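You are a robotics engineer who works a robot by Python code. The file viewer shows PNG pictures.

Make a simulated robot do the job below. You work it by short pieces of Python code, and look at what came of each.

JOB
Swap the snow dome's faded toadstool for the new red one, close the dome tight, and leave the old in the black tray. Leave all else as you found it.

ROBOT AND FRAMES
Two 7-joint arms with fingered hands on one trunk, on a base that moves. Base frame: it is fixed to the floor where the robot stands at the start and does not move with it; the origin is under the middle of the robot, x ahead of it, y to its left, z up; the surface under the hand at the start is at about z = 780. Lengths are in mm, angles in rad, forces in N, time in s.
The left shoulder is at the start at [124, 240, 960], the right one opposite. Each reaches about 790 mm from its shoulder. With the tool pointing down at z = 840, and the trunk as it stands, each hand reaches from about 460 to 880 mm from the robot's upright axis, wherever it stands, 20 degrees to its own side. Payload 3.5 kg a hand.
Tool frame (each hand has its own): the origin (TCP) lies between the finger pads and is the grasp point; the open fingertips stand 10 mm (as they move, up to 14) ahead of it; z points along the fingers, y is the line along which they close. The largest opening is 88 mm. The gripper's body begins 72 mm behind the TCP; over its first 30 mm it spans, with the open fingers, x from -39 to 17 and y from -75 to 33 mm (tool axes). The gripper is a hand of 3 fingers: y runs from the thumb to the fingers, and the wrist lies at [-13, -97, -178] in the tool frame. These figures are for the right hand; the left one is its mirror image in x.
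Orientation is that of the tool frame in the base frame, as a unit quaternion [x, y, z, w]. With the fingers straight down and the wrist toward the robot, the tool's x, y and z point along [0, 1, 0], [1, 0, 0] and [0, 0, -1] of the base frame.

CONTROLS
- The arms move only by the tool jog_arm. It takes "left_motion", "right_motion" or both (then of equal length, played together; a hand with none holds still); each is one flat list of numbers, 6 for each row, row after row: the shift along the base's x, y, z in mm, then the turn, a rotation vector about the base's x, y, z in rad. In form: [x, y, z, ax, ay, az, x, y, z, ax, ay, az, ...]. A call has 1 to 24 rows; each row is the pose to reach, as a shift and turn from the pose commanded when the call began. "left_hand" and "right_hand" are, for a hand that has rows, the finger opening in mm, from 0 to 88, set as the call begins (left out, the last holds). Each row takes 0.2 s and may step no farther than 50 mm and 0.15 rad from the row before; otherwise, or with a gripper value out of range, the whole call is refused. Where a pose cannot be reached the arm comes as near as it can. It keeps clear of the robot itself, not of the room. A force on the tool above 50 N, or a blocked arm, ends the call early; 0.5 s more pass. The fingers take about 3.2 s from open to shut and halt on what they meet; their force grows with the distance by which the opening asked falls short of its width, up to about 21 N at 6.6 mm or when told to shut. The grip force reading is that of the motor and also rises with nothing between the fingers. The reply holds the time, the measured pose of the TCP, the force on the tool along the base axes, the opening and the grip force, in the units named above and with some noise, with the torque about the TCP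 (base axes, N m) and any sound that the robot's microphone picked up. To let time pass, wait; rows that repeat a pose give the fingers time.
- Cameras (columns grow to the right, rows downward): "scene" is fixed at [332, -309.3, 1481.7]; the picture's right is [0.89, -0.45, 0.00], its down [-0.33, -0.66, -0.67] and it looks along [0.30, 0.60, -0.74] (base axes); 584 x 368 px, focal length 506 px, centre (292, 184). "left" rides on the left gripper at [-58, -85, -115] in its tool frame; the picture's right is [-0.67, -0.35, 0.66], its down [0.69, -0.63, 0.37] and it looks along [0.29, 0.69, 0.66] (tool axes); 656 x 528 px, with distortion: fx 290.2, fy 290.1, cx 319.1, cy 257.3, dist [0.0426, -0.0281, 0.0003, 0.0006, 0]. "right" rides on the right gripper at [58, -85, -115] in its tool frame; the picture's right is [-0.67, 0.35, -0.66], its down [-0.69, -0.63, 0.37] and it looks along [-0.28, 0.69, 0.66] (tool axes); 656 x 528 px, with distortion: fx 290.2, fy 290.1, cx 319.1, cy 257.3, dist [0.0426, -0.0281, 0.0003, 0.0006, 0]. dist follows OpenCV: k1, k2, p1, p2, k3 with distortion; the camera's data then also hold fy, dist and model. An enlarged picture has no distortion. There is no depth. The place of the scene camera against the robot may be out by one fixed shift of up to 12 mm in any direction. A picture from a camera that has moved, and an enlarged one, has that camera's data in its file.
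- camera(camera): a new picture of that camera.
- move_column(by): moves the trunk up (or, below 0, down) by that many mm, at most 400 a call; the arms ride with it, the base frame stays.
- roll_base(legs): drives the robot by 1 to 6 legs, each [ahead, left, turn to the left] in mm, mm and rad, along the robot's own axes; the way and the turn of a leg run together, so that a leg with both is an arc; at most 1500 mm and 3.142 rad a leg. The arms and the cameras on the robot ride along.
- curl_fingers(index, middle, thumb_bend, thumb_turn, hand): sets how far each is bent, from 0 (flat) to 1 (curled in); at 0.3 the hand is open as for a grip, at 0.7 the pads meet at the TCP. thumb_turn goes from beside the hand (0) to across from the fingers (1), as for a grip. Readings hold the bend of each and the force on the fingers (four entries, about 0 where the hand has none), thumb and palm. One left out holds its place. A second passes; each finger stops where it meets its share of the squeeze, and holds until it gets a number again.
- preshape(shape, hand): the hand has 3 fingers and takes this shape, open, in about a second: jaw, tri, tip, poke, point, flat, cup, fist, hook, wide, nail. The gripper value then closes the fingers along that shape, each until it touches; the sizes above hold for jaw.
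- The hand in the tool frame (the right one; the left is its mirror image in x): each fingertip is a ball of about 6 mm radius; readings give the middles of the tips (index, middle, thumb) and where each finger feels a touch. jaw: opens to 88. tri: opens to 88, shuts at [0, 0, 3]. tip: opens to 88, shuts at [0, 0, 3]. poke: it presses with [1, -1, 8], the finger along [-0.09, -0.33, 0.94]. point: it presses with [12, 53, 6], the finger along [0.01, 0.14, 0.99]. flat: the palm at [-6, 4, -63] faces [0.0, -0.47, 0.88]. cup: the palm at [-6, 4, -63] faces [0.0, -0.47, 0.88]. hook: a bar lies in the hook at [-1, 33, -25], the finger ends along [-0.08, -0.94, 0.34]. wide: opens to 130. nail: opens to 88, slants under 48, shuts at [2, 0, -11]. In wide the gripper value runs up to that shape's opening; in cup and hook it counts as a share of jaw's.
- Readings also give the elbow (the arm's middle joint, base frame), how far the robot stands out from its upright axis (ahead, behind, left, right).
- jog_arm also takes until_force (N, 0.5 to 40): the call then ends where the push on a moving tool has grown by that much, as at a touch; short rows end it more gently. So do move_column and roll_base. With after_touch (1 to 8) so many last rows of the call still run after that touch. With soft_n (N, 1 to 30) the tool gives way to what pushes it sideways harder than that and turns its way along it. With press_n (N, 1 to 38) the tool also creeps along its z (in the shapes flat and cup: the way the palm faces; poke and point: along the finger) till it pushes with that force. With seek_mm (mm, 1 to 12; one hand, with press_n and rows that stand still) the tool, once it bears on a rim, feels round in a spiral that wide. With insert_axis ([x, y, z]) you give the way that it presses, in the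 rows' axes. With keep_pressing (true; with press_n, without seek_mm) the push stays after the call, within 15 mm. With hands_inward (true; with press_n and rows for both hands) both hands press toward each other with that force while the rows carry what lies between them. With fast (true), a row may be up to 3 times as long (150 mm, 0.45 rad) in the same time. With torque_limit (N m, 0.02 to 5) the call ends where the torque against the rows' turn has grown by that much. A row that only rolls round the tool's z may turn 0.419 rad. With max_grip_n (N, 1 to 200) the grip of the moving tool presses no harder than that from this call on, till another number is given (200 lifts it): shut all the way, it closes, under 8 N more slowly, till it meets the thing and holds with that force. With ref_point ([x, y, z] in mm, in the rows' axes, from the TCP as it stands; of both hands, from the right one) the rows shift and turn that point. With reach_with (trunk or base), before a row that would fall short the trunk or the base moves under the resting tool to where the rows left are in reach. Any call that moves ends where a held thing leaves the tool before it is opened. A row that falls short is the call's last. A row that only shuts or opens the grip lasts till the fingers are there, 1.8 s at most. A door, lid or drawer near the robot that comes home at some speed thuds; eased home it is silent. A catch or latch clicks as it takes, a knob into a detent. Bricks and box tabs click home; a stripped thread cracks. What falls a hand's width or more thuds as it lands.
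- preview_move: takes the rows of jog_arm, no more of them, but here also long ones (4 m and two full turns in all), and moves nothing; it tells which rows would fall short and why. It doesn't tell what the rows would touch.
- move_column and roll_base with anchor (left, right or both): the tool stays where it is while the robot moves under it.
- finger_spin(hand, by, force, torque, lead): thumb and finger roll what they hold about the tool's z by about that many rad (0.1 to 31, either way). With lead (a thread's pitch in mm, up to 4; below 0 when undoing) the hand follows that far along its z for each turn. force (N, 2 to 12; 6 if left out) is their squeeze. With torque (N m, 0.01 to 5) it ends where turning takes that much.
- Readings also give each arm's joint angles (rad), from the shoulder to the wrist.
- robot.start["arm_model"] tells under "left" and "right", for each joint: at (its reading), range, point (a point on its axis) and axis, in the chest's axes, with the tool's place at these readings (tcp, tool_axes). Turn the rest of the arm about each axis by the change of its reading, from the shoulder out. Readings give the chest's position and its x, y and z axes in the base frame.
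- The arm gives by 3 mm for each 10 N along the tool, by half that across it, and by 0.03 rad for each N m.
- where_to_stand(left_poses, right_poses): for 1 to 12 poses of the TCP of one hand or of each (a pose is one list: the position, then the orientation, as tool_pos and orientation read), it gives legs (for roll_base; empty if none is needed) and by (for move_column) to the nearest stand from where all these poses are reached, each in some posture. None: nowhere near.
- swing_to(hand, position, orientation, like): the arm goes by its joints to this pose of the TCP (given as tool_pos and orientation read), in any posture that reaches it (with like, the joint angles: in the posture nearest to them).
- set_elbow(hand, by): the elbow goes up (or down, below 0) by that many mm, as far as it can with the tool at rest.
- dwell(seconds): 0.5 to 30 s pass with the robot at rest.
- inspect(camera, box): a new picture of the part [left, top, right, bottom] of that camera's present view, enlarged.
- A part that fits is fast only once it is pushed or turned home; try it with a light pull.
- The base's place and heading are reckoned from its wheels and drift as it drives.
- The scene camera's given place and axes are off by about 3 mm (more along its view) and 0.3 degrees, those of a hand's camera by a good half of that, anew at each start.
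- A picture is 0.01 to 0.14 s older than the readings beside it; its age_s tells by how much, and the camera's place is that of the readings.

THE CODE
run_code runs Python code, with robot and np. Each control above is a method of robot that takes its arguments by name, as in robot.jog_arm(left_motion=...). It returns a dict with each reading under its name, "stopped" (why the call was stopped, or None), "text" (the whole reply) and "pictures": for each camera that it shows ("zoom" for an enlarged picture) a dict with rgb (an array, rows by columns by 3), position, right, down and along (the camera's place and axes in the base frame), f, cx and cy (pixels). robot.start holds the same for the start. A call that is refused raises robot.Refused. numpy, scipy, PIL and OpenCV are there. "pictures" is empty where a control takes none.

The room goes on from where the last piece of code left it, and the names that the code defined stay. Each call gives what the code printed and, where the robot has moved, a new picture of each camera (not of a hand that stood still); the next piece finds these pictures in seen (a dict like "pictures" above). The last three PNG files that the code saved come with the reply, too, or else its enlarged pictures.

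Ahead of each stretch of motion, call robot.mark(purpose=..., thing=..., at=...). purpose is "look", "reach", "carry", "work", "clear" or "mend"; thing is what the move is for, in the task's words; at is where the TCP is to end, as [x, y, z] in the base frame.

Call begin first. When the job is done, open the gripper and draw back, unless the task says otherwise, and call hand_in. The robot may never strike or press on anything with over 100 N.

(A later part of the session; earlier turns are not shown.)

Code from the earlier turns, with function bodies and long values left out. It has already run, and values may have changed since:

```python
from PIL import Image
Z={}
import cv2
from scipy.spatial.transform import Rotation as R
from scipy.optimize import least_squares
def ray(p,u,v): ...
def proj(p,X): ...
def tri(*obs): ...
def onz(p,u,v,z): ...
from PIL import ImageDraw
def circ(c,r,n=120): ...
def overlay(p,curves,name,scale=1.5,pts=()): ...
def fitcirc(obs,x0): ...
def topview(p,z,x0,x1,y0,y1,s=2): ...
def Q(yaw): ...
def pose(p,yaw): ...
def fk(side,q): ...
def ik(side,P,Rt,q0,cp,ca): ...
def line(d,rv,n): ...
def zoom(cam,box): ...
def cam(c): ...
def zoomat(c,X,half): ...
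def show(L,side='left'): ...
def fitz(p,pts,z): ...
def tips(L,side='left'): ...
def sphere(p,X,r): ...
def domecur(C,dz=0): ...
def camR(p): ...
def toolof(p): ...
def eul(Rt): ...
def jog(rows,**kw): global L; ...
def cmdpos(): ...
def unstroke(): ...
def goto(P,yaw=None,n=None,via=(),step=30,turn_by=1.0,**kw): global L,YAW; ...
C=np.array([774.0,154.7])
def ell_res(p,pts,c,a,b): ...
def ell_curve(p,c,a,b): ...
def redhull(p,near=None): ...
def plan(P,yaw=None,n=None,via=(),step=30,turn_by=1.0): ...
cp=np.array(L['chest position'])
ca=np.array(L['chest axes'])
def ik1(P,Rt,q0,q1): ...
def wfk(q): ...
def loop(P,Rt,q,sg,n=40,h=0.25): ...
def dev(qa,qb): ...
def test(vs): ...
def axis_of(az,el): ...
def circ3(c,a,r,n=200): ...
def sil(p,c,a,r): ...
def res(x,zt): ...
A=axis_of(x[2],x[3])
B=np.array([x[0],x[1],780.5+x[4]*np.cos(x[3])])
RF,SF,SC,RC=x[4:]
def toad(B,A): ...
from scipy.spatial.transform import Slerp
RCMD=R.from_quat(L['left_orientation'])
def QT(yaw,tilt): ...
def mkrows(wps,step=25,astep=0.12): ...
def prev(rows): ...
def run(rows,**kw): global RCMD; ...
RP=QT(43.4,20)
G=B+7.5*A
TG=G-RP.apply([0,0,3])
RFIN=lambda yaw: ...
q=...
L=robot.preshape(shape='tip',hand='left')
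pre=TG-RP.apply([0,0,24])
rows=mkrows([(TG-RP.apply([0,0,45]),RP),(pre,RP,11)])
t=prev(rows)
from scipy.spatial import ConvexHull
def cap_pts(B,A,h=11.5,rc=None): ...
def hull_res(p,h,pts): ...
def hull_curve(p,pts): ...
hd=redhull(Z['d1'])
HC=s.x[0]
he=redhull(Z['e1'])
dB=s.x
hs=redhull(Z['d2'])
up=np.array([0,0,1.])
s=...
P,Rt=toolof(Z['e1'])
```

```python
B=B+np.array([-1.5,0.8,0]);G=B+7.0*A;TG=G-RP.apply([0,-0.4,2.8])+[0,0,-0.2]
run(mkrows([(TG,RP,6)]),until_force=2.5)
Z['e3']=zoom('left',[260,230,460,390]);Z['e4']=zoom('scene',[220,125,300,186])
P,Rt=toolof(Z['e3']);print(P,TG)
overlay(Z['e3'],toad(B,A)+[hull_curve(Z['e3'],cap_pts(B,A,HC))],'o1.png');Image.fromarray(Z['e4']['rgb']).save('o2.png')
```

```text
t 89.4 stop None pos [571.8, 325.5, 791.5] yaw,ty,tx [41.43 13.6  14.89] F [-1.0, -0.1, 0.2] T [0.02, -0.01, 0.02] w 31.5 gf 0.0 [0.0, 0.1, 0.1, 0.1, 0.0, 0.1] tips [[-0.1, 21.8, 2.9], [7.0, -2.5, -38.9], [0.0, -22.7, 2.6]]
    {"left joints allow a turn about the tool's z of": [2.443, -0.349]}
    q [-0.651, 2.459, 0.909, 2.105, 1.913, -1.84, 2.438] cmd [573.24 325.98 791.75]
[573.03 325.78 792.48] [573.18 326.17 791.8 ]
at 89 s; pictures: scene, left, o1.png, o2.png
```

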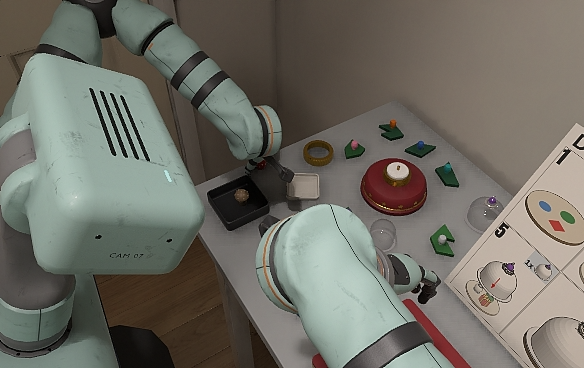

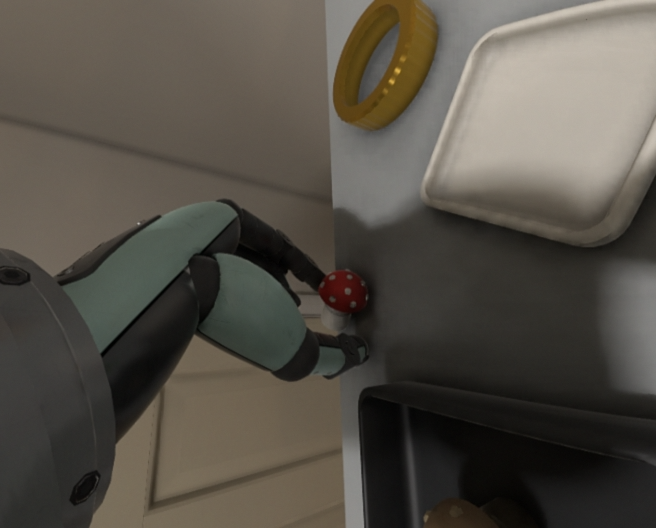

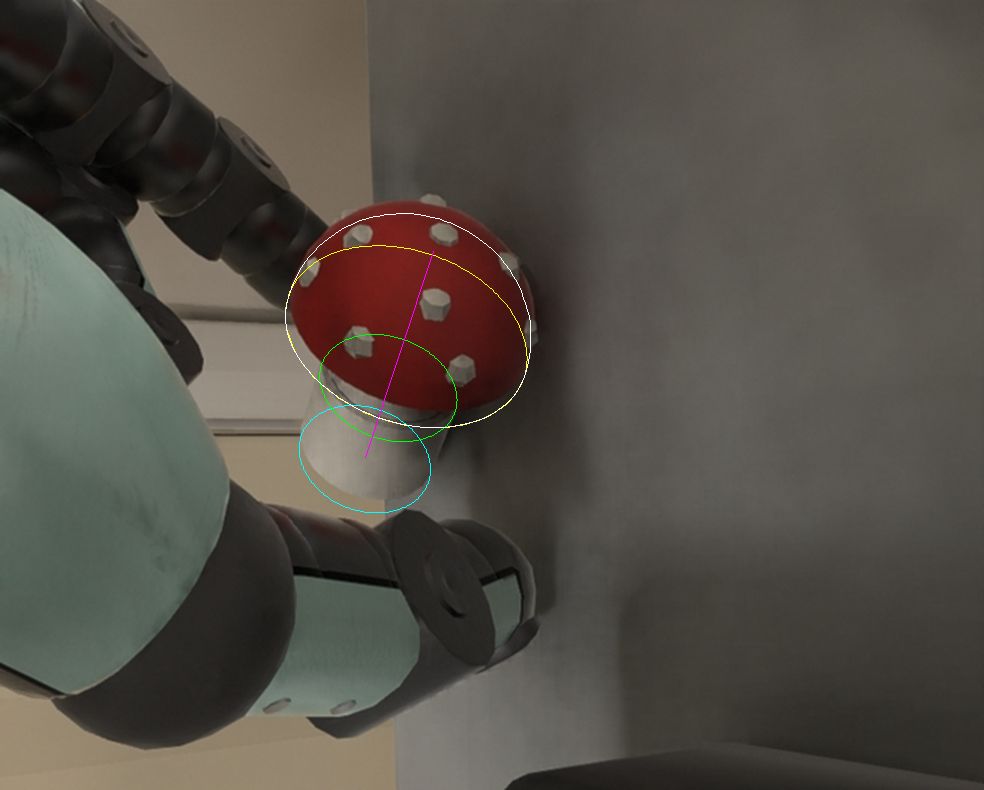

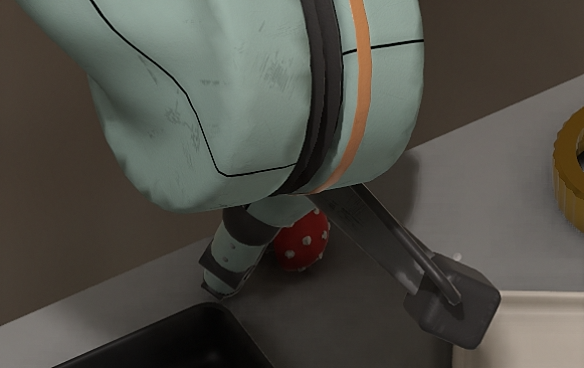

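```python
run([[0.7,-0.5,0,0,0,0]]*4,left_hand=4,max_grip_n=7.5)
Z['e5']=zoom('left',[260,230,460,390]);Z['e6']=zoom('scene',[220,125,300,186])
```

```text
t 91.4 stop None pos [572.4, 324.6, 791.3] yaw,ty,tx [41.43 13.6  14.89] F [0.8, 0.3, 0.3] T [0.03, 0.04, -0.01] w 12.0 gf 7.5 [6.8, 0.0, 0.0, 0.1, 7.0, 0.1] tips [[-1.4, 12.4, 3.5], [6.9, -3.0, -46.7], [-0.2, -9.9, 2.1]]
    {'left_mean force': [0.16, 0.01, -0.11], 'left_touch': [[-0.4, 8.5, 2.4], None, [-1.0, -6.1, 3.0]], 'right_mean force': [-0.37, -0.06, -0.01], "left joints allow a turn about the tool's z of": [2.443, -0.349]}
    q [-0.653, 2.464, 0.909, 2.101, 1.911, -1.836, 2.438] cmd [573.81 325.66 792.19]
at 91 s; pictures: scene, left, 424_zoom.png, 425_zoom.png
```

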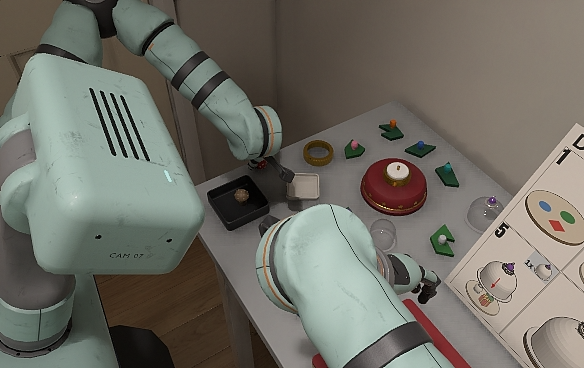

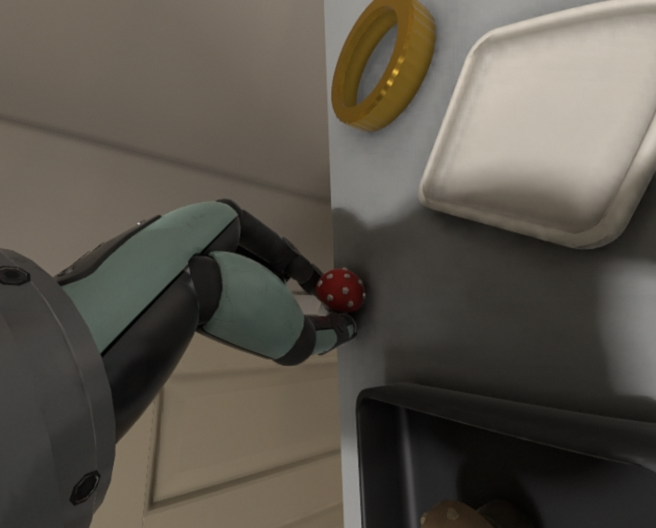

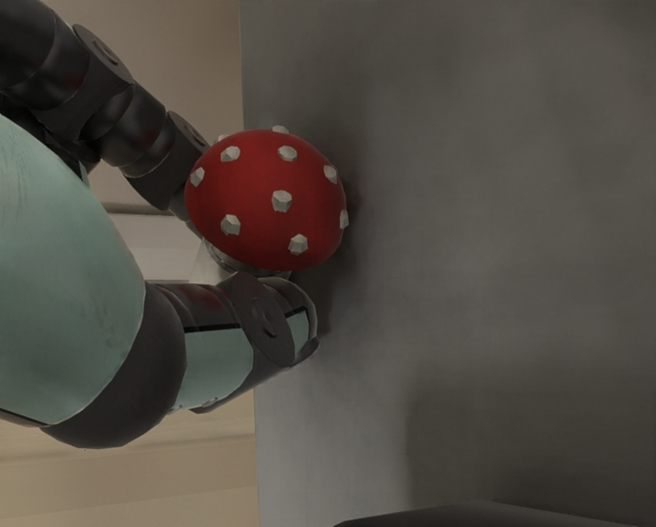

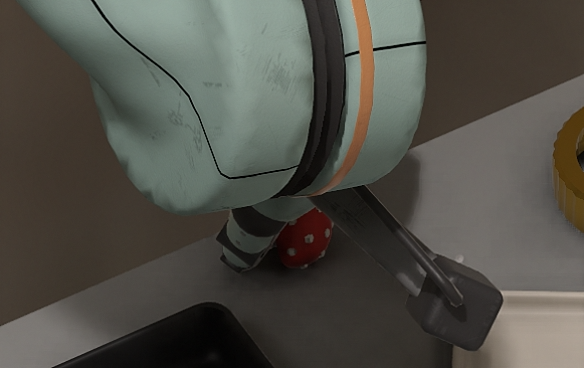

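```python
robot.mark(purpose='carry',thing="new red toadstool",at=[774,154.7,846])
run([[0,0,4,0,0,0],[1,-2,10,0,0,0],[4,-6,18,0,0,0]])
Z['e7']=zoom('left',[260,230,460,390])
Image.fromarray(np.hstack([Z['e5']['rgb'],Z['e7']['rgb']])).save('o1.png')
for yw in (-30,-15,0,20):
    for mid in ([630,280,850],[660,250,860]):
        rows=mkrows([(mid,QT((43+yw)/2,-18)),([750,175,885],RFIN(yw)),([774,155,872],RFIN(yw),16)],astep=0.14)
        p=cmdpos();ex=[[*(np.array(P)-p),*(Rw*RCMD.inv()).as_rotvec()] for P,Rw in (([774,155,845],RFIN(yw)),([774,155,885],Q(-30)),([774,155,834],Q(-80)),([774,155,834],Q(0)),([774,155,834],Q(70)))]
        print(yw,mid,len(rows),prev(rows)[:100],'|',prev(rows+ex)[:130])
```

```text
t 92.4 stop None pos [577.5, 318.6, 809.7] yaw,ty,tx [41.43 13.6  14.89] F [1.0, 0.6, -0.2] T [0.02, 0.04, 0.01] w 12.0 gf 7.9 [7.0, 0.0, 0.0, 0.1, 6.8, 0.0] tips [[-1.4, 12.4, 3.5], [6.2, -1.6, -48.9], [-0.2, -9.9, 2.1]]
    {'left_touch': [[-1.6, 8.2, 2.6], None, [-1.0, -6.0, 2.3]], "left joints allow a turn about the tool's z of": [2.269, -0.349]}
    q [-0.6, 2.473, 0.913, 2.084, 1.976, -1.864, 2.419] cmd [577.59 319.79 810.25]
-30 [630, 280, 850] 17 left hand would fall short: row 12, 13, 14, 15, 16, 17 (row 12: joint 1, 5 at its end (1 is at the s | left hand would fall short: row 12, 13, 14, 15, 16, 17, 18, 19, 20, 21, 22 (row 12: joint 1, 5 at its end (1 is at the shoulder); 
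-30 [660, 250, 860] 17 left hand would fall short: row 12, 13, 14, 15, 16, 17 (row 12: joint 1, 5 at its end (1 is at the s | left hand would fall short: row 12, 13, 14, 15, 16, 17, 18, 19, 20, 21, 22 (row 12: joint 1, 5 at its end (1 is at the shoulder); 
-15 [630, 280, 850] 16 left hand would fall short: row 12, 13, 14, 15, 16 (row 12: joint 1, 5 at its end (1 is at the shoul | left hand would fall short: row 12, 13, 14, 15, 16, 17, 18, 19, 20, 21 (row 12: joint 1, 5 at its end (1 is at the shoulder); shor
-15 [660, 250, 860] 15 left hand would fall short: row 12, 13, 14, 15 (row 12: joint 1, 5 at its end (1 is at the shoulder) | left hand would fall short: row 12, 13, 14, 15, 16, 17, 18, 19, 20 (row 12: joint 1, 5 at its end (1 is at the shoulder); short by
0 [630, 280, 850] 16 every row is in reach | left hand would fall short: row 17, 18, 19, 20, 21 (row 17: joint 1, 2, 5 at its end (1 is at the shoulder); short by 28.0 mm and 
0 [660, 250, 860] 15 every row is in reach | left hand would fall short: row 16, 17, 18, 19, 20 (row 16: joint 1, 2, 5 at its end (1 is at the shoulder); short by 27.0 mm and 
20 [630, 280, 850] 15 every row is in reach | left hand would fall short: row 17, 18, 19, 20 (row 17: joint 1, 2 at its end (1 is at the shoulder); short by 24.0 mm and 0.803 r
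20 [660, 250, 860] 13 every row is in reach | left hand would fall short: row 15, 16, 17, 18 (row 15: joint 1, 2 at its end (1 is at the shoulder); short by 23.0 mm and 0.803 r
at 92 s; pictures: scene, left, o1.png
```

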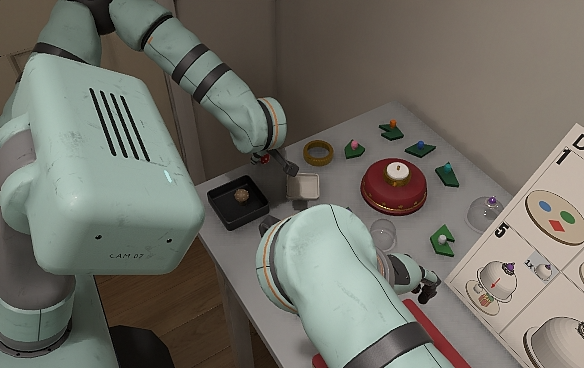

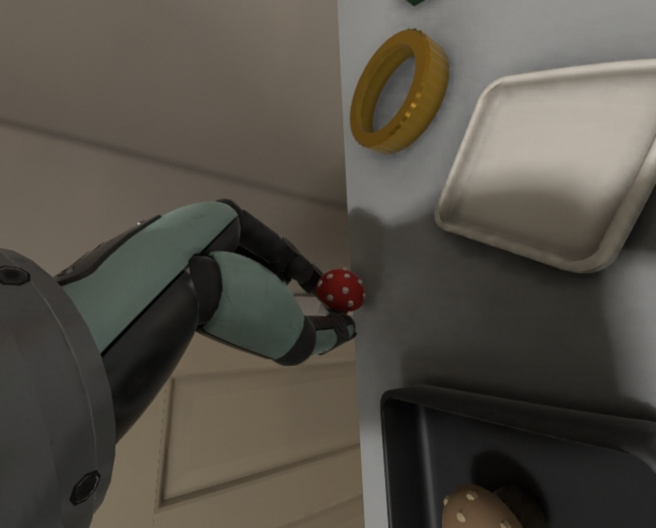

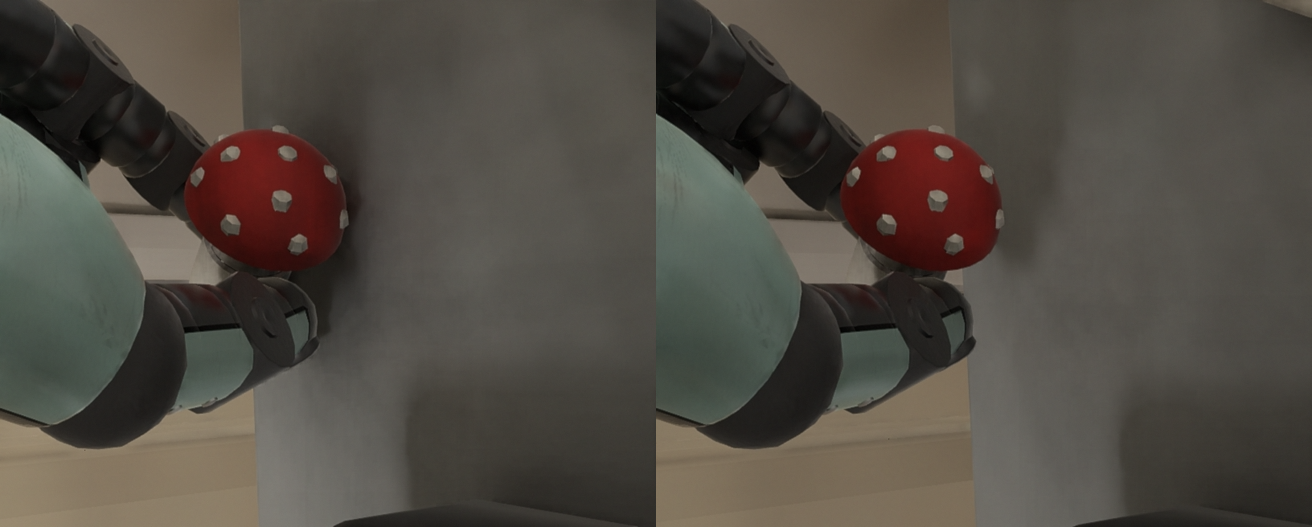

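```python
def ext(yw):
    p=cmdpos();return [[*(np.array(P)-p),*(Rw*RCMD.inv()).as_rotvec()] for P,Rw in (([774,155,845],RFIN(yw)),([774,155,885],Q(-30)),([774,155,834],Q(-80)))]
for yw in (-15,):
    for ym in (20,0,-15):
        for mid in ([570,290,850],[600,290,850],[585,260,850],[630,280,855],[585,290,880]):
            rows=mkrows([(mid,RFIN(ym)),([750,175,885],RFIN(yw),32),([774,155,872],RFIN(yw),34)],astep=0.145)
            if len(rows)>21: print(ym,mid,len(rows),prev(rows[:24])[:100]);continue
            print(yw,ym,mid,len(rows),prev(rows+ext(yw))[:130])
```

```text
-15 20 [570, 290, 850] 18 left hand would fall short: row 15, 16, 17, 18, 19, 20, 21 (row 15: joint 1, 5 at its end (1 is at the shoulder); short by 29.0 mm
-15 20 [600, 290, 850] 18 left hand would fall short: row 15, 16, 17, 18, 19, 20, 21 (row 15: joint 1, 5 at its end (1 is at the shoulder); short by 27.0 mm
-15 20 [585, 260, 850] 17 left hand would fall short: row 17, 18, 19, 20 (row 17: joint 1, 2 at its end (1 is at the shoulder); short by 31.0 mm and 0.0 rad
-15 20 [630, 280, 855] 17 left hand would fall short: row 17, 18, 19, 20 (row 17: joint 1, 2 at its end (1 is at the shoulder); short by 31.0 mm and 0.0 rad
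-15 20 [585, 290, 880] 18 left hand would fall short: row 15, 16, 17, 18, 19, 20, 21 (row 15: joint 1, 5 at its end (1 is at the shoulder); short by 19.0 mm
-15 0 [570, 290, 850] 19 every row is in reach
-15 0 [600, 290, 850] 19 every row is in reach
-15 0 [585, 260, 850] 18 every row is in reach
-15 0 [630, 280, 855] 18 left hand would fall short: row 11, 12, 13, 14, 15, 16, 17, 18, 19, 20, 21 (row 11: joint 1, 5 at its end (1 is at the shoulder); 
-15 0 [585, 290, 880] 19 every row is in reach
-15 -15 [570, 290, 850] 20 every row is in reach
-15 -15 [600, 290, 850] 20 every row is in reach
-15 -15 [585, 260, 850] 19 left hand would fall short: row 12, 13, 14, 15, 16, 17, 18, 19, 20, 21, 22 (row 12: joint 1, 5 at its end (1 is at the shoulder); 
-15 -15 [630, 280, 855] 19 left hand would fall short: row 11, 12, 13, 14, 15, 16, 17, 18, 19, 20, 21, 22 (row 11: joint 1, 5 at its end (1 is at the shoulde
-15 -15 [585, 290, 880] 20 every row is in reach
at 92 s; pictures: scene
```

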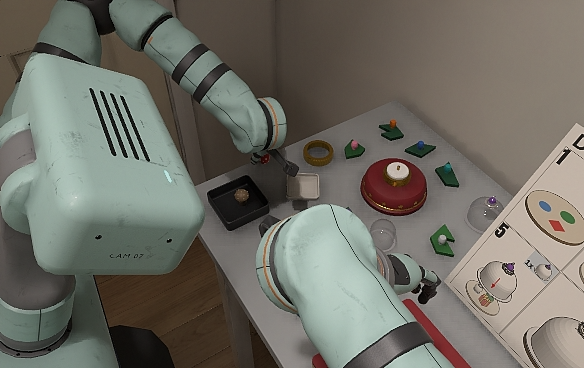

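```python
rows=mkrows([([582,285,853],RFIN(-5))],astep=0.11)
full=mkrows([([582,285,853],RFIN(-5)),([750,175,885],RFIN(-15),32),([774,155,872],RFIN(-15),34)],astep=0.145)
t=prev(full+ext(-15));print(t,len(rows))
if t.startswith('every'):
    run(rows);print(L['left_elbow'])
    Z['e8']=zoom('left',[260,230,460,390]);Z['e9']=zoomat('scene',[582,285,858],35)
    rows=mkrows([([700,205,880],RFIN(-15),22),([760,165,882],RFIN(-15),20),([773,156,868],RFIN(-15),11)]);t=prev(rows+ext(-15));print(t)
    if t.startswith('every') and L['stopped'] is None and L['left_finger forces'][4]>3:
        run(rows);print(L['left_elbow'])
        Z['f1']=zoom('left',[280,240,440,380]);Z['f2']=zoomat('right',[*C,852],35);Z['f3']=zoom('scene',[372,140,424,184])
```

```text
every row is in reach 14
t 96.2 stop None pos [583.1, 285.0, 850.8] yaw,ty,tx [ -2.35   3.89 -55.52] F [0.4, -0.1, 0.0] T [-0.01, 0.02, -0.03] w 9.6 gf 7.8 [6.5, 0.0, 0.1, 0.1, 6.5, 0.1] tips [[-1.4, 12.4, 3.5], [6.2, -1.6, -48.9], [-1.6, -9.4, 3.2]]
    {'left_touch': [[-0.5, 8.1, 2.7], None, [-1.0, -6.0, 3.3]], "left joints allow a turn about the tool's z of": [1.222, -1.92]}
    q [-0.314, 1.735, 0.51, 2.005, 2.826, -0.581, 0.136] cmd [582.09 285.53 852.27]
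[234.3, 536.5, 1011.8]
every row is in reach
t 99.7 stop None pos [773.8, 156.4, 868.7] yaw,ty,tx [ -8.17  12.45 -54.54] F [-1.2, -0.9, 0.1] T [0.01, -0.01, 0.01] w 9.6 gf 7.0 [6.5, 0.0, 0.0, 0.1, 6.4, 0.1] tips [[-1.4, 12.4, 3.5], [6.2, -1.6, -48.9], [-1.6, -9.4, 3.2]]
    {'left_touch': [[-1.2, 7.6, 3.0], None, [-0.6, -5.7, 3.2]], "left joints allow a turn about the tool's z of": [1.047, -1.745]}
    q [1.393, 1.08, -0.73, 1.309, 2.353, -1.037, 0.613] cmd [773.04 156.01 867.91]
[448.0, 426.7, 924.3]
at 100 s; pictures: scene, left, 631_zoom.png, 633_zoom.png, 634_zoom.png
```

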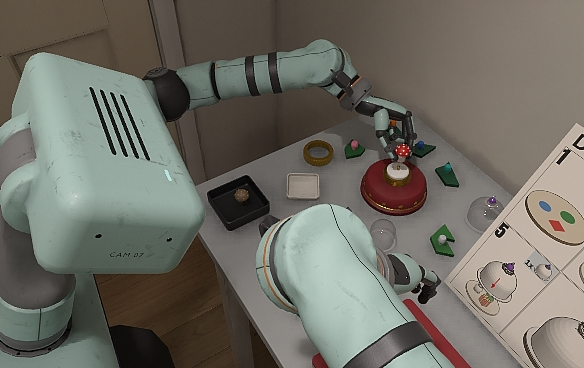

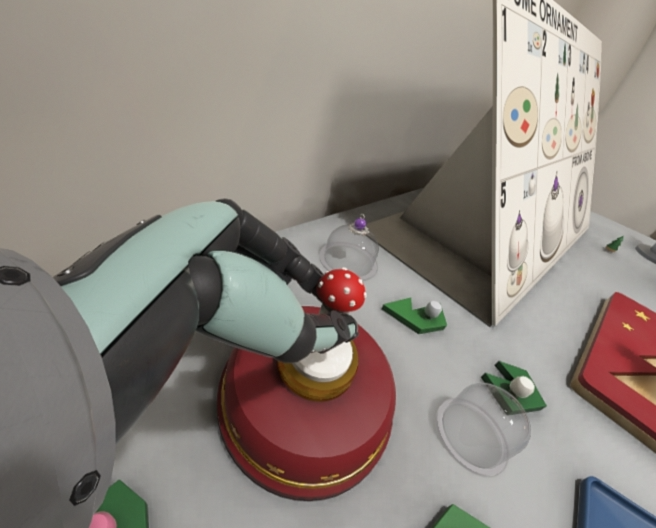

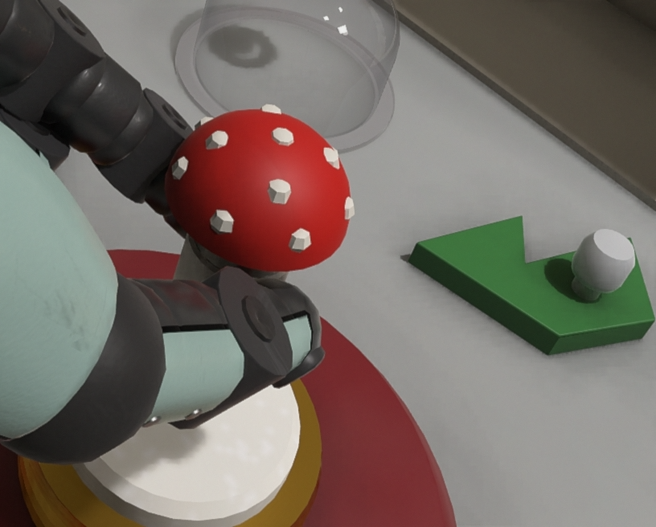

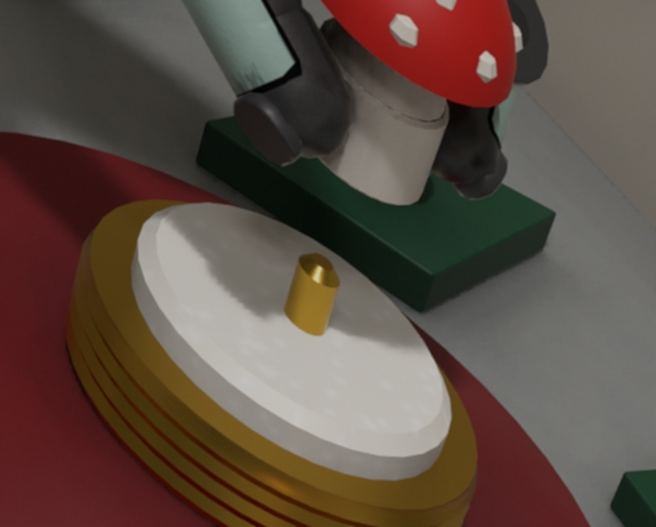

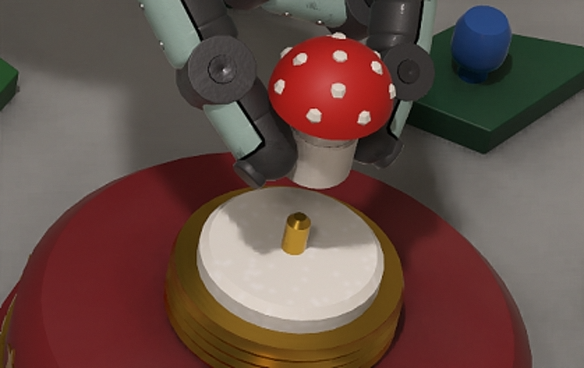

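```python
def crop(p,box,s,name,curves=(),pts=()):
    im=Image.fromarray(p['rgb']).crop(box).resize(((box[2]-box[0])*s,(box[3]-box[1])*s),Image.BICUBIC);d=ImageDraw.Draw(im)
    cols=['cyan','lime','yellow','magenta','white','orange','blue']
    for i,c in enumerate(curves): d.line([tuple(a) for a in (proj(p,c)-box[:2])*s],fill=cols[i%7])
    for q in pts:
        u,v=(np.array(q)-box[:2])*s;d.ellipse([u-2,v-2,u+2,v+2],outline='red')
    if name: im.save(name)
    return im
def snow_pts(r=19.0,z1=836.2,r2=17.3,z2=837.7,z0=831.8): return np.vstack([circ([*C,z0],r),circ([*C,z1],r),circ([*C,z2],r2)])
def snow_edge(p,seed):
    im=p['rgb'].astype(float);sat=(im.max(2)-im.min(2))/(im.max(2)+1)
    m=((sat<0.35)&(im.max(2)>85)).astype(np.uint8);n,lab=cv2.connectedComponents(m);m=(lab==lab[seed[1],seed[0]]).astype(np.uint8)
    c=max(cv2.findContours(m,cv2.RETR_EXTERNAL,cv2.CHAIN_APPROX_NONE)[0],key=len)[:,0]
    col=cv2.dilate((sat>0.55).astype(np.uint8),np.ones((5,5)))
    return c[col[c[:,1],c[:,0]]>0][::4]+0.5
def shifted(p,ab):
    q=dict(p);d=np.array([*C,836])-p['position'];d/=np.linalg.norm(d);u=np.cross(d,[0,0,1]);u/=np.linalg.norm(u);v=np.cross(d,u)
    q['position']=p['position']+ab[0]*u+ab[1]*v;return q
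views=[('f1',(230,470)),('f2',(380,400)),('f3',(290,290)),('t3',(520,330)),('r20',(400,400))]
E={k:snow_edge(Z[k],sd) for k,sd in views}
def f(x): return np.concatenate([hull_res(shifted(Z[k],x[2+2*i:4+2*i]),E[k],snow_pts(x[0],x[1],x[0]-1.7,x[1]+1.5)) for i,(k,_) in enumerate(views)])
s=least_squares(f,[19,836.2]+[0.1]*10,loss='cauchy',f_scale=0.3);print(s.x,np.median(np.abs(s.fun)));SN=s.x[:2]
SP=snow_pts(SN[0],SN[1],SN[0]-1.7,SN[1]+1.5)
V={k:shifted(Z[k],s.x[2+2*i:4+2*i]) for i,(k,_) in enumerate(views)}
def caphull(p,box):
    im=p['rgb'].astype(float);m=((im[...,0]>70)&(im[...,0]>3.9*im[...,2])&(im[...,0]>3.3*im[...,1])).astype(np.uint8)
    mm=np.zeros_like(m);mm[box[1]:box[3],box[0]:box[2]]=1;m=cv2.morphologyEx(m*mm,cv2.MORPH_OPEN,np.ones((3,3)))
    c=max(cv2.findContours(m,cv2.RETR_EXTERNAL,cv2.CHAIN_APPROX_NONE)[0],key=cv2.contourArea);h=cv2.convexHull(c)[:,0]+0.5
    return h[h[:,1]>3]
H={'f1':caphull(Z['f1'],(160,100,360,275)),'f2':caphull(Z['f2'],(310,0,525,115)),'f3':caphull(Z['f3'],(260,30,400,145))}
FT={'f2':np.array([(330,169),(350,186),(375,199),(400,205),(418,200),(428,180),(438,150)]),'f3':np.array([(298,184),(318,189),(338,185),(349,172),(354,155)])}
def foot_pts(B,A,r=7.4): return np.vstack([circ3(B,A,r,90),circ3(B+A*SF,A,r,90)])
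def Aof(x): a=np.array([x[3],x[4],1.]);return a/np.linalg.norm(a)
def g(x):
    return np.concatenate([hull_res(V[k],H[k],cap_pts(x[:3],Aof(x),x[5],x[6]))*4/np.sqrt(len(H[k])) for k in H]+[hull_res(V[k],FT[k],foot_pts(x[:3],Aof(x)))*1.5 for k in FT])
s=least_squares(g,[774,154,859,0.01,0.01,11.3,12.3],loss='soft_l1',f_scale=0.3);print(s.x,np.degrees(s.x[3:5]),np.std(s.fun));X=s.x
for k,b in (('f1',(60,90,400,527)),('f2',(120,0,540,490)),('f3',(180,20,420,340))):
    crop(V[k],b,2 if k!='f3' else 3,k+'.png',toad(X[:3],Aof(X))+[hull_curve(V[k],cap_pts(X[:3],Aof(X),X[5],X[6])),hull_curve(V[k],SP),circ([*C,SN[1]+1.5],2.5),circ([*C,SN[1]+8.5],2.5)],pts=E[k][::3])
```

```text
[ 19.11 836.11   2.05   0.53   0.42  -0.26  -0.1    2.45  -0.59   0.22   0.48   0.07] 0.07983722655261444
[774.29 154.32 863.45  -0.04  -0.04   9.96  12.14] [-2.25 -2.41] 0.32816319129744714
at 100 s; pictures: f1.png, f2.png, f3.png
```

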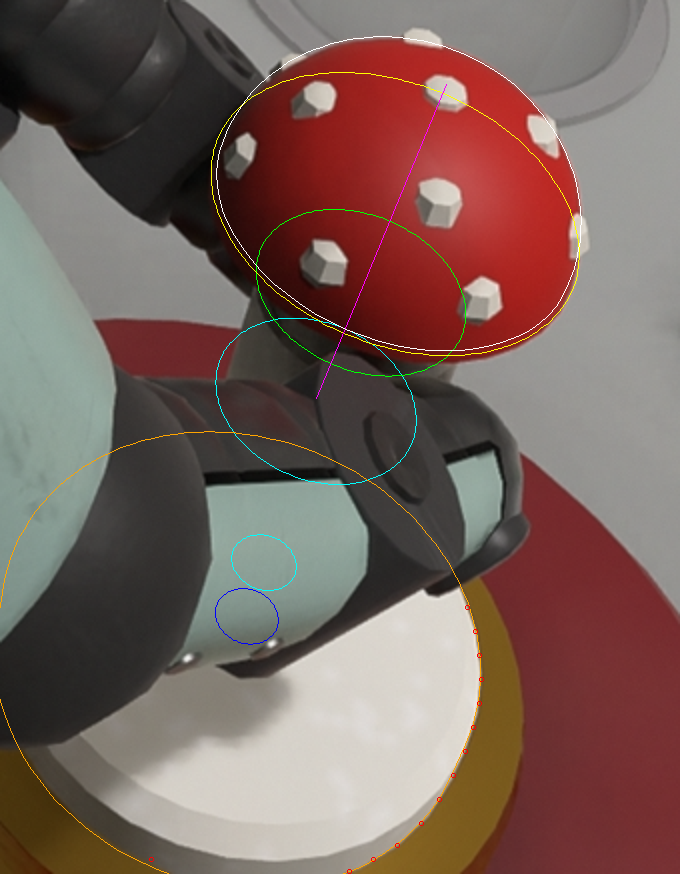

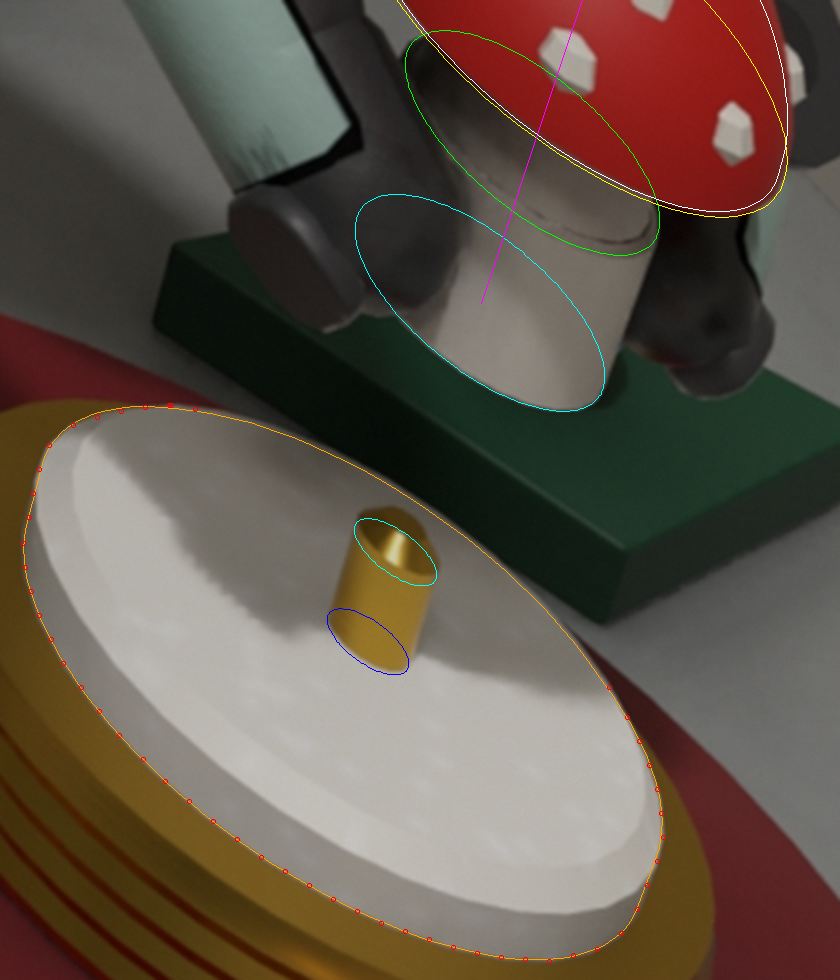

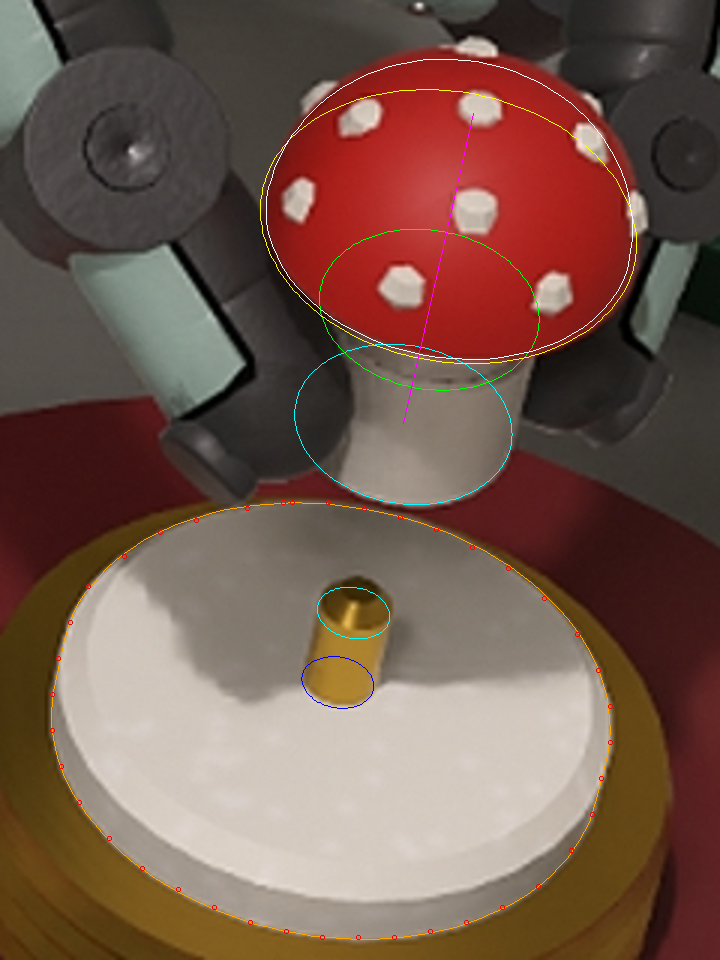

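```python
Z['f1']=zoom('left',[250,255,430,405])
def snow_edge2(p,guess):
    # sub-pixel edge between the grey/white disc and the gold neck, along normals of the guessed outline
    from scipy.ndimage import map_coordinates,gaussian_filter
    im=gaussian_filter(p['rgb'].astype(float),(0.8,0.8,0));sat=(im.max(2)-im.min(2))/(im.max(2)+1)
    uv=proj(guess,hull_curve(guess,SP))[:-1];c=uv.mean(0);out=[];t=np.arange(-16,16.01,0.25)
    for q in uv:
        n=(q-c)/np.linalg.norm(q-c);P=q+t[:,None]*n-0.5
        sa=map_coordinates(sat,P.T[::-1],order=1);rgb=np.array([map_coordinates(im[...,k],P.T[::-1],order=1) for k in range(3)]).T
        idx=np.where((sa[:-1]<0.45)&(sa[1:]>=0.45))[0]
        if len(idx)!=1: continue
        i=idx[0]
        if i<20 or i>len(t)-20 or sa[i-18]>0.22 or sa[i+16]<0.6 or rgb[i-18,2]<55 or rgb[i-18,0]<rgb[i-18,1]-1 or rgb[i+16,1]<0.5*rgb[i+16,0]: continue
        b=rgb[i-18:i+16,2];j=np.argmax(b<(b[0]+b[-1])/2);out.append(P[i-18+j]+0.5)
    return np.array(out)
def calib(p):
    q=p
    for _ in range(2):
        e=snow_edge2(p,q);s=least_squares(lambda x:hull_res(shifted(p,x),e,SP),[0.1,0.1],loss='cauchy',f_scale=0.3);q=shifted(p,s.x)
    print('calib',s.x,len(e),np.median(np.abs(s.fun)));return q,e
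V['f1'],E['f1']=calib(Z['f1'])
for k in ('f2','f3'): V[k],E[k]=calib(V[k])
def caphull(p,Bg,Ag):
    im=p['rgb'].astype(float);m=((im[...,0]>35)&(im[...,0]>2.0*im[...,2])&(im[...,0]>2.0*im[...,1])).astype(np.uint8)
    mm=np.zeros_like(m);cv2.fillConvexPoly(mm,cv2.convexHull(proj(p,cap_pts(Bg-1.5*Ag,Ag,15,15)).astype(np.int32)),1)
    m=cv2.morphologyEx(m*mm,cv2.MORPH_OPEN,np.ones((3,3)))
    c=max(cv2.findContours(m,cv2.RETR_EXTERNAL,cv2.CHAIN_APPROX_NONE)[0],key=cv2.contourArea);h=cv2.convexHull(c)[:,0]+0.5
    return h[h[:,1]>3]
H={k:caphull(V[k],X[:3],Aof(X)) for k in ('f1','f2','f3')}
s=least_squares(g,[774,154,859,0.01,0.01,11.3,12.3],loss='soft_l1',f_scale=0.3);print(s.x,np.degrees(s.x[3:5]),np.std(s.fun));X=s.x
print('foot in tool',RCMD.inv().apply(X[:3]-np.array([773.3,156.1,868.3])),toolof(V['f1'])[0])
for k,b in (('f1',(90,20,450,527)),('f2',(120,0,540,490)),('f3',(180,20,420,340))):
    crop(V[k],b,2 if k!='f3' else 3,k+'.png',toad(X[:3],Aof(X))+[hull_curve(V[k],cap_pts(X[:3],Aof(X),X[5],X[6])),hull_curve(V[k],SP),circ([*C,SN[1]+1.5],2.5),circ([*C,SN[1]+8.5],2.5)],pts=E[k][::3])
```

```text
calib [1.96 0.56] 50 0.06755504881395104
calib [ 0.01 -0.1 ] 83 0.04352925901445365
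calib [-0.02 -0.08] 98 0.053122866356293534
[774.45 154.4  863.31  -0.03  -0.03  10.34  12.57] [-1.93 -1.72] 0.22055594533166098
foot in tool [3.35 1.55 3.93] [773.08 155.52 869.01]
at 100 s; pictures: f1.png, f2.png, f3.png
```

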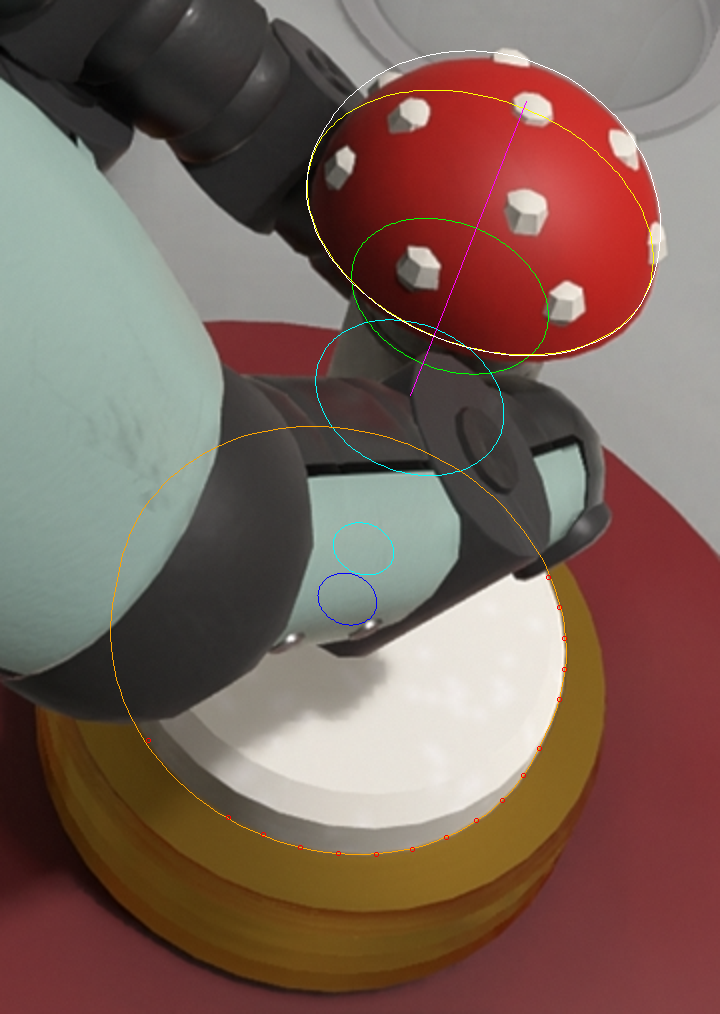

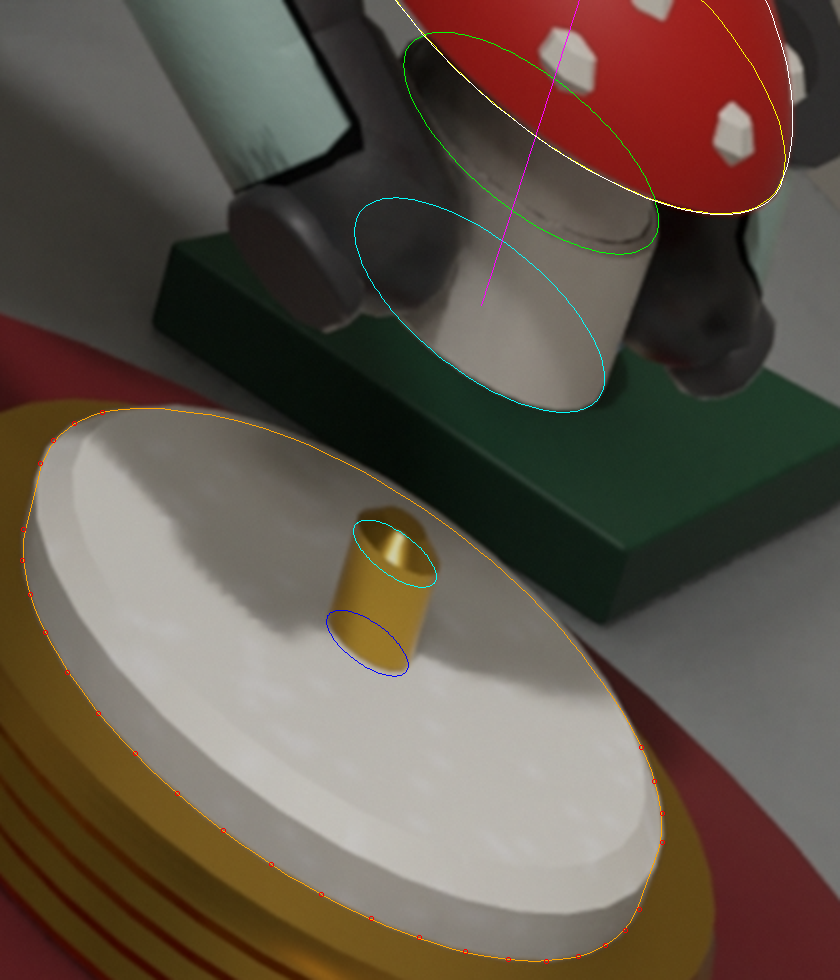

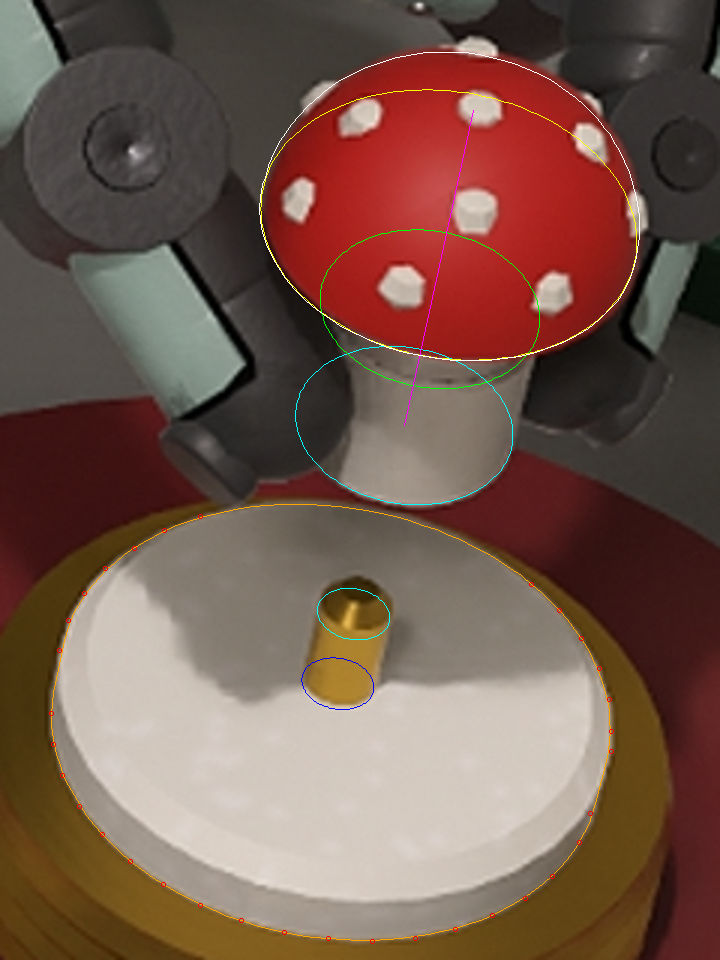

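```python
rv=np.radians([-1.4,1.5,0])
run([[*(np.array([-0.1,0.3,-13])*k),*(rv*k)] for k in (0.45,0.8,0.96,1.0)])
Z['f1']=zoom('left',[250,255,430,405]);Z['f2']=zoomat('right',[*C,852],35);Z['f3']=zoom('scene',[372,140,424,184])
V['f1'],E['f1']=calib(shifted(Z['f1'],[1,0.3]));V['f2'],E['f2']=calib(Z['f2']);V['f3'],E['f3']=calib(shifted(Z['f3'],[-0.1,2.4]))
```

```text
t 100.7 stop None pos [774.1, 156.7, 856.4] yaw,ty,tx [ -7.23  13.27 -56.27] F [-0.6, 0.4, 0.3] T [-0.02, -0.05, -0.02] w 9.6 gf 7.4 [6.5, 0.0, 0.0, 0.0, 6.5, 0.0] tips [[-1.4, 12.4, 3.5], [6.2, -1.6, -48.9], [-1.6, -9.4, 3.2]]
    {'left_touch': [[-0.3, 7.6, 2.9], None, [-1.0, -6.8, 3.2]], "left joints allow a turn about the tool's z of": [1.047, -1.745]}
    q [1.363, 1.061, -0.719, 1.29, 2.374, -1.038, 0.592] cmd [772.97 156.39 854.97]
calib [-0.11 -1.08] 52 0.07200580448458245
calib [ 0.43 -0.27] 84 0.04466278681119713
calib [-0.02 -0.04] 90 0.05149379345882194
at 101 s; pictures: scene, left, 641_zoom.png, 643_zoom.png, 644_zoom.png
```

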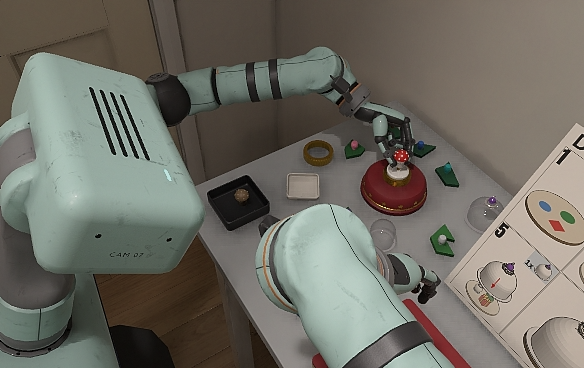

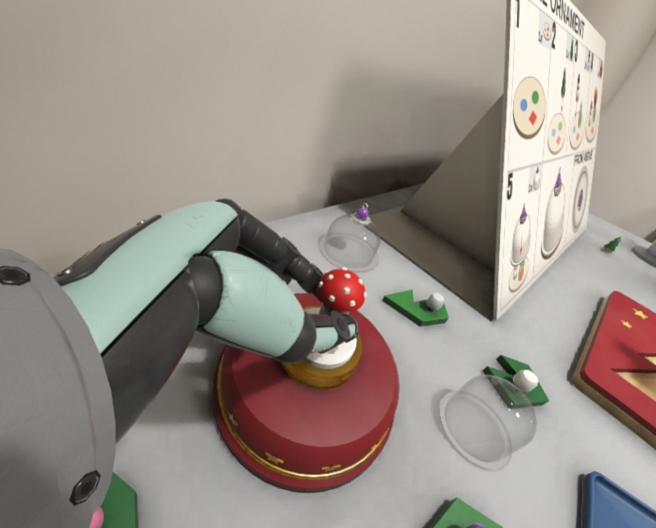

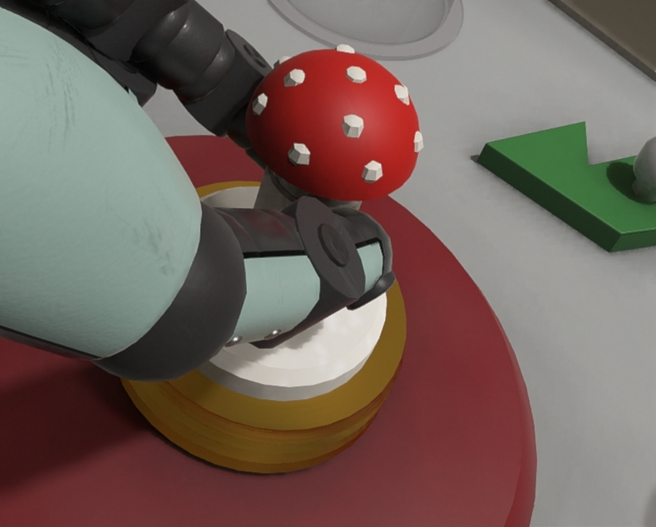

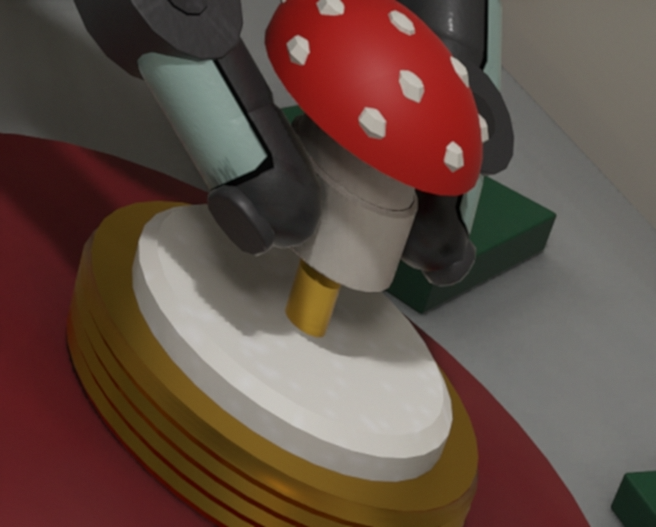

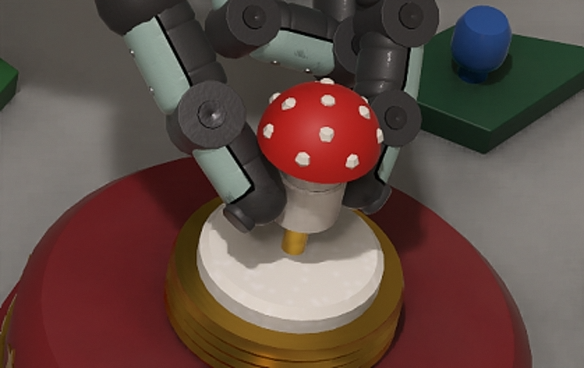

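```python
FT={'f2':np.array([(300,257),(320,274),(345,287),(370,292),(388,287),(398,263),(408,235)]),'f3':np.array([(287,228),(307,233),(327,229),(338,215),(343,198)])}
H={k:caphull(V[k],np.array([774.3,154.6,850.5]),up) for k in ('f1','f2','f3')}
s=least_squares(g,[774,154,850,0.01,0.01,11.3,12.3],loss='soft_l1',f_scale=0.3);print(s.x,np.degrees(s.x[3:5]),np.std(s.fun));X=s.x
s2=least_squares(lambda x:g(np.r_[x[:3],0,0,x[3:]]),[774,154,850,11.3,12.3]);print('upright',s2.x,np.std(s2.fun))
for k,b in (('f1',(90,20,450,480)),('f2',(120,0,540,490)),('f3',(180,60,420,340))):
    crop(V[k],b,2 if k!='f3' else 3,k+'.png',toad(X[:3],Aof(X))+[hull_curve(V[k],cap_pts(X[:3],Aof(X),X[5],X[6])),hull_curve(V[k],SP),circ([*C,SN[1]+1.5],2.5),circ([*C,SN[1]+8.5],2.5)],pts=E[k][::3])
```

```text
[774.05 154.49 850.25  -0.01  -0.02  11.32  12.42] [-0.62 -0.91] 0.3259592098435981
upright [773.64 154.15 850.36  11.19  12.54] 0.3336823289950347
at 101 s; pictures: f1.png, f2.png, f3.png
```

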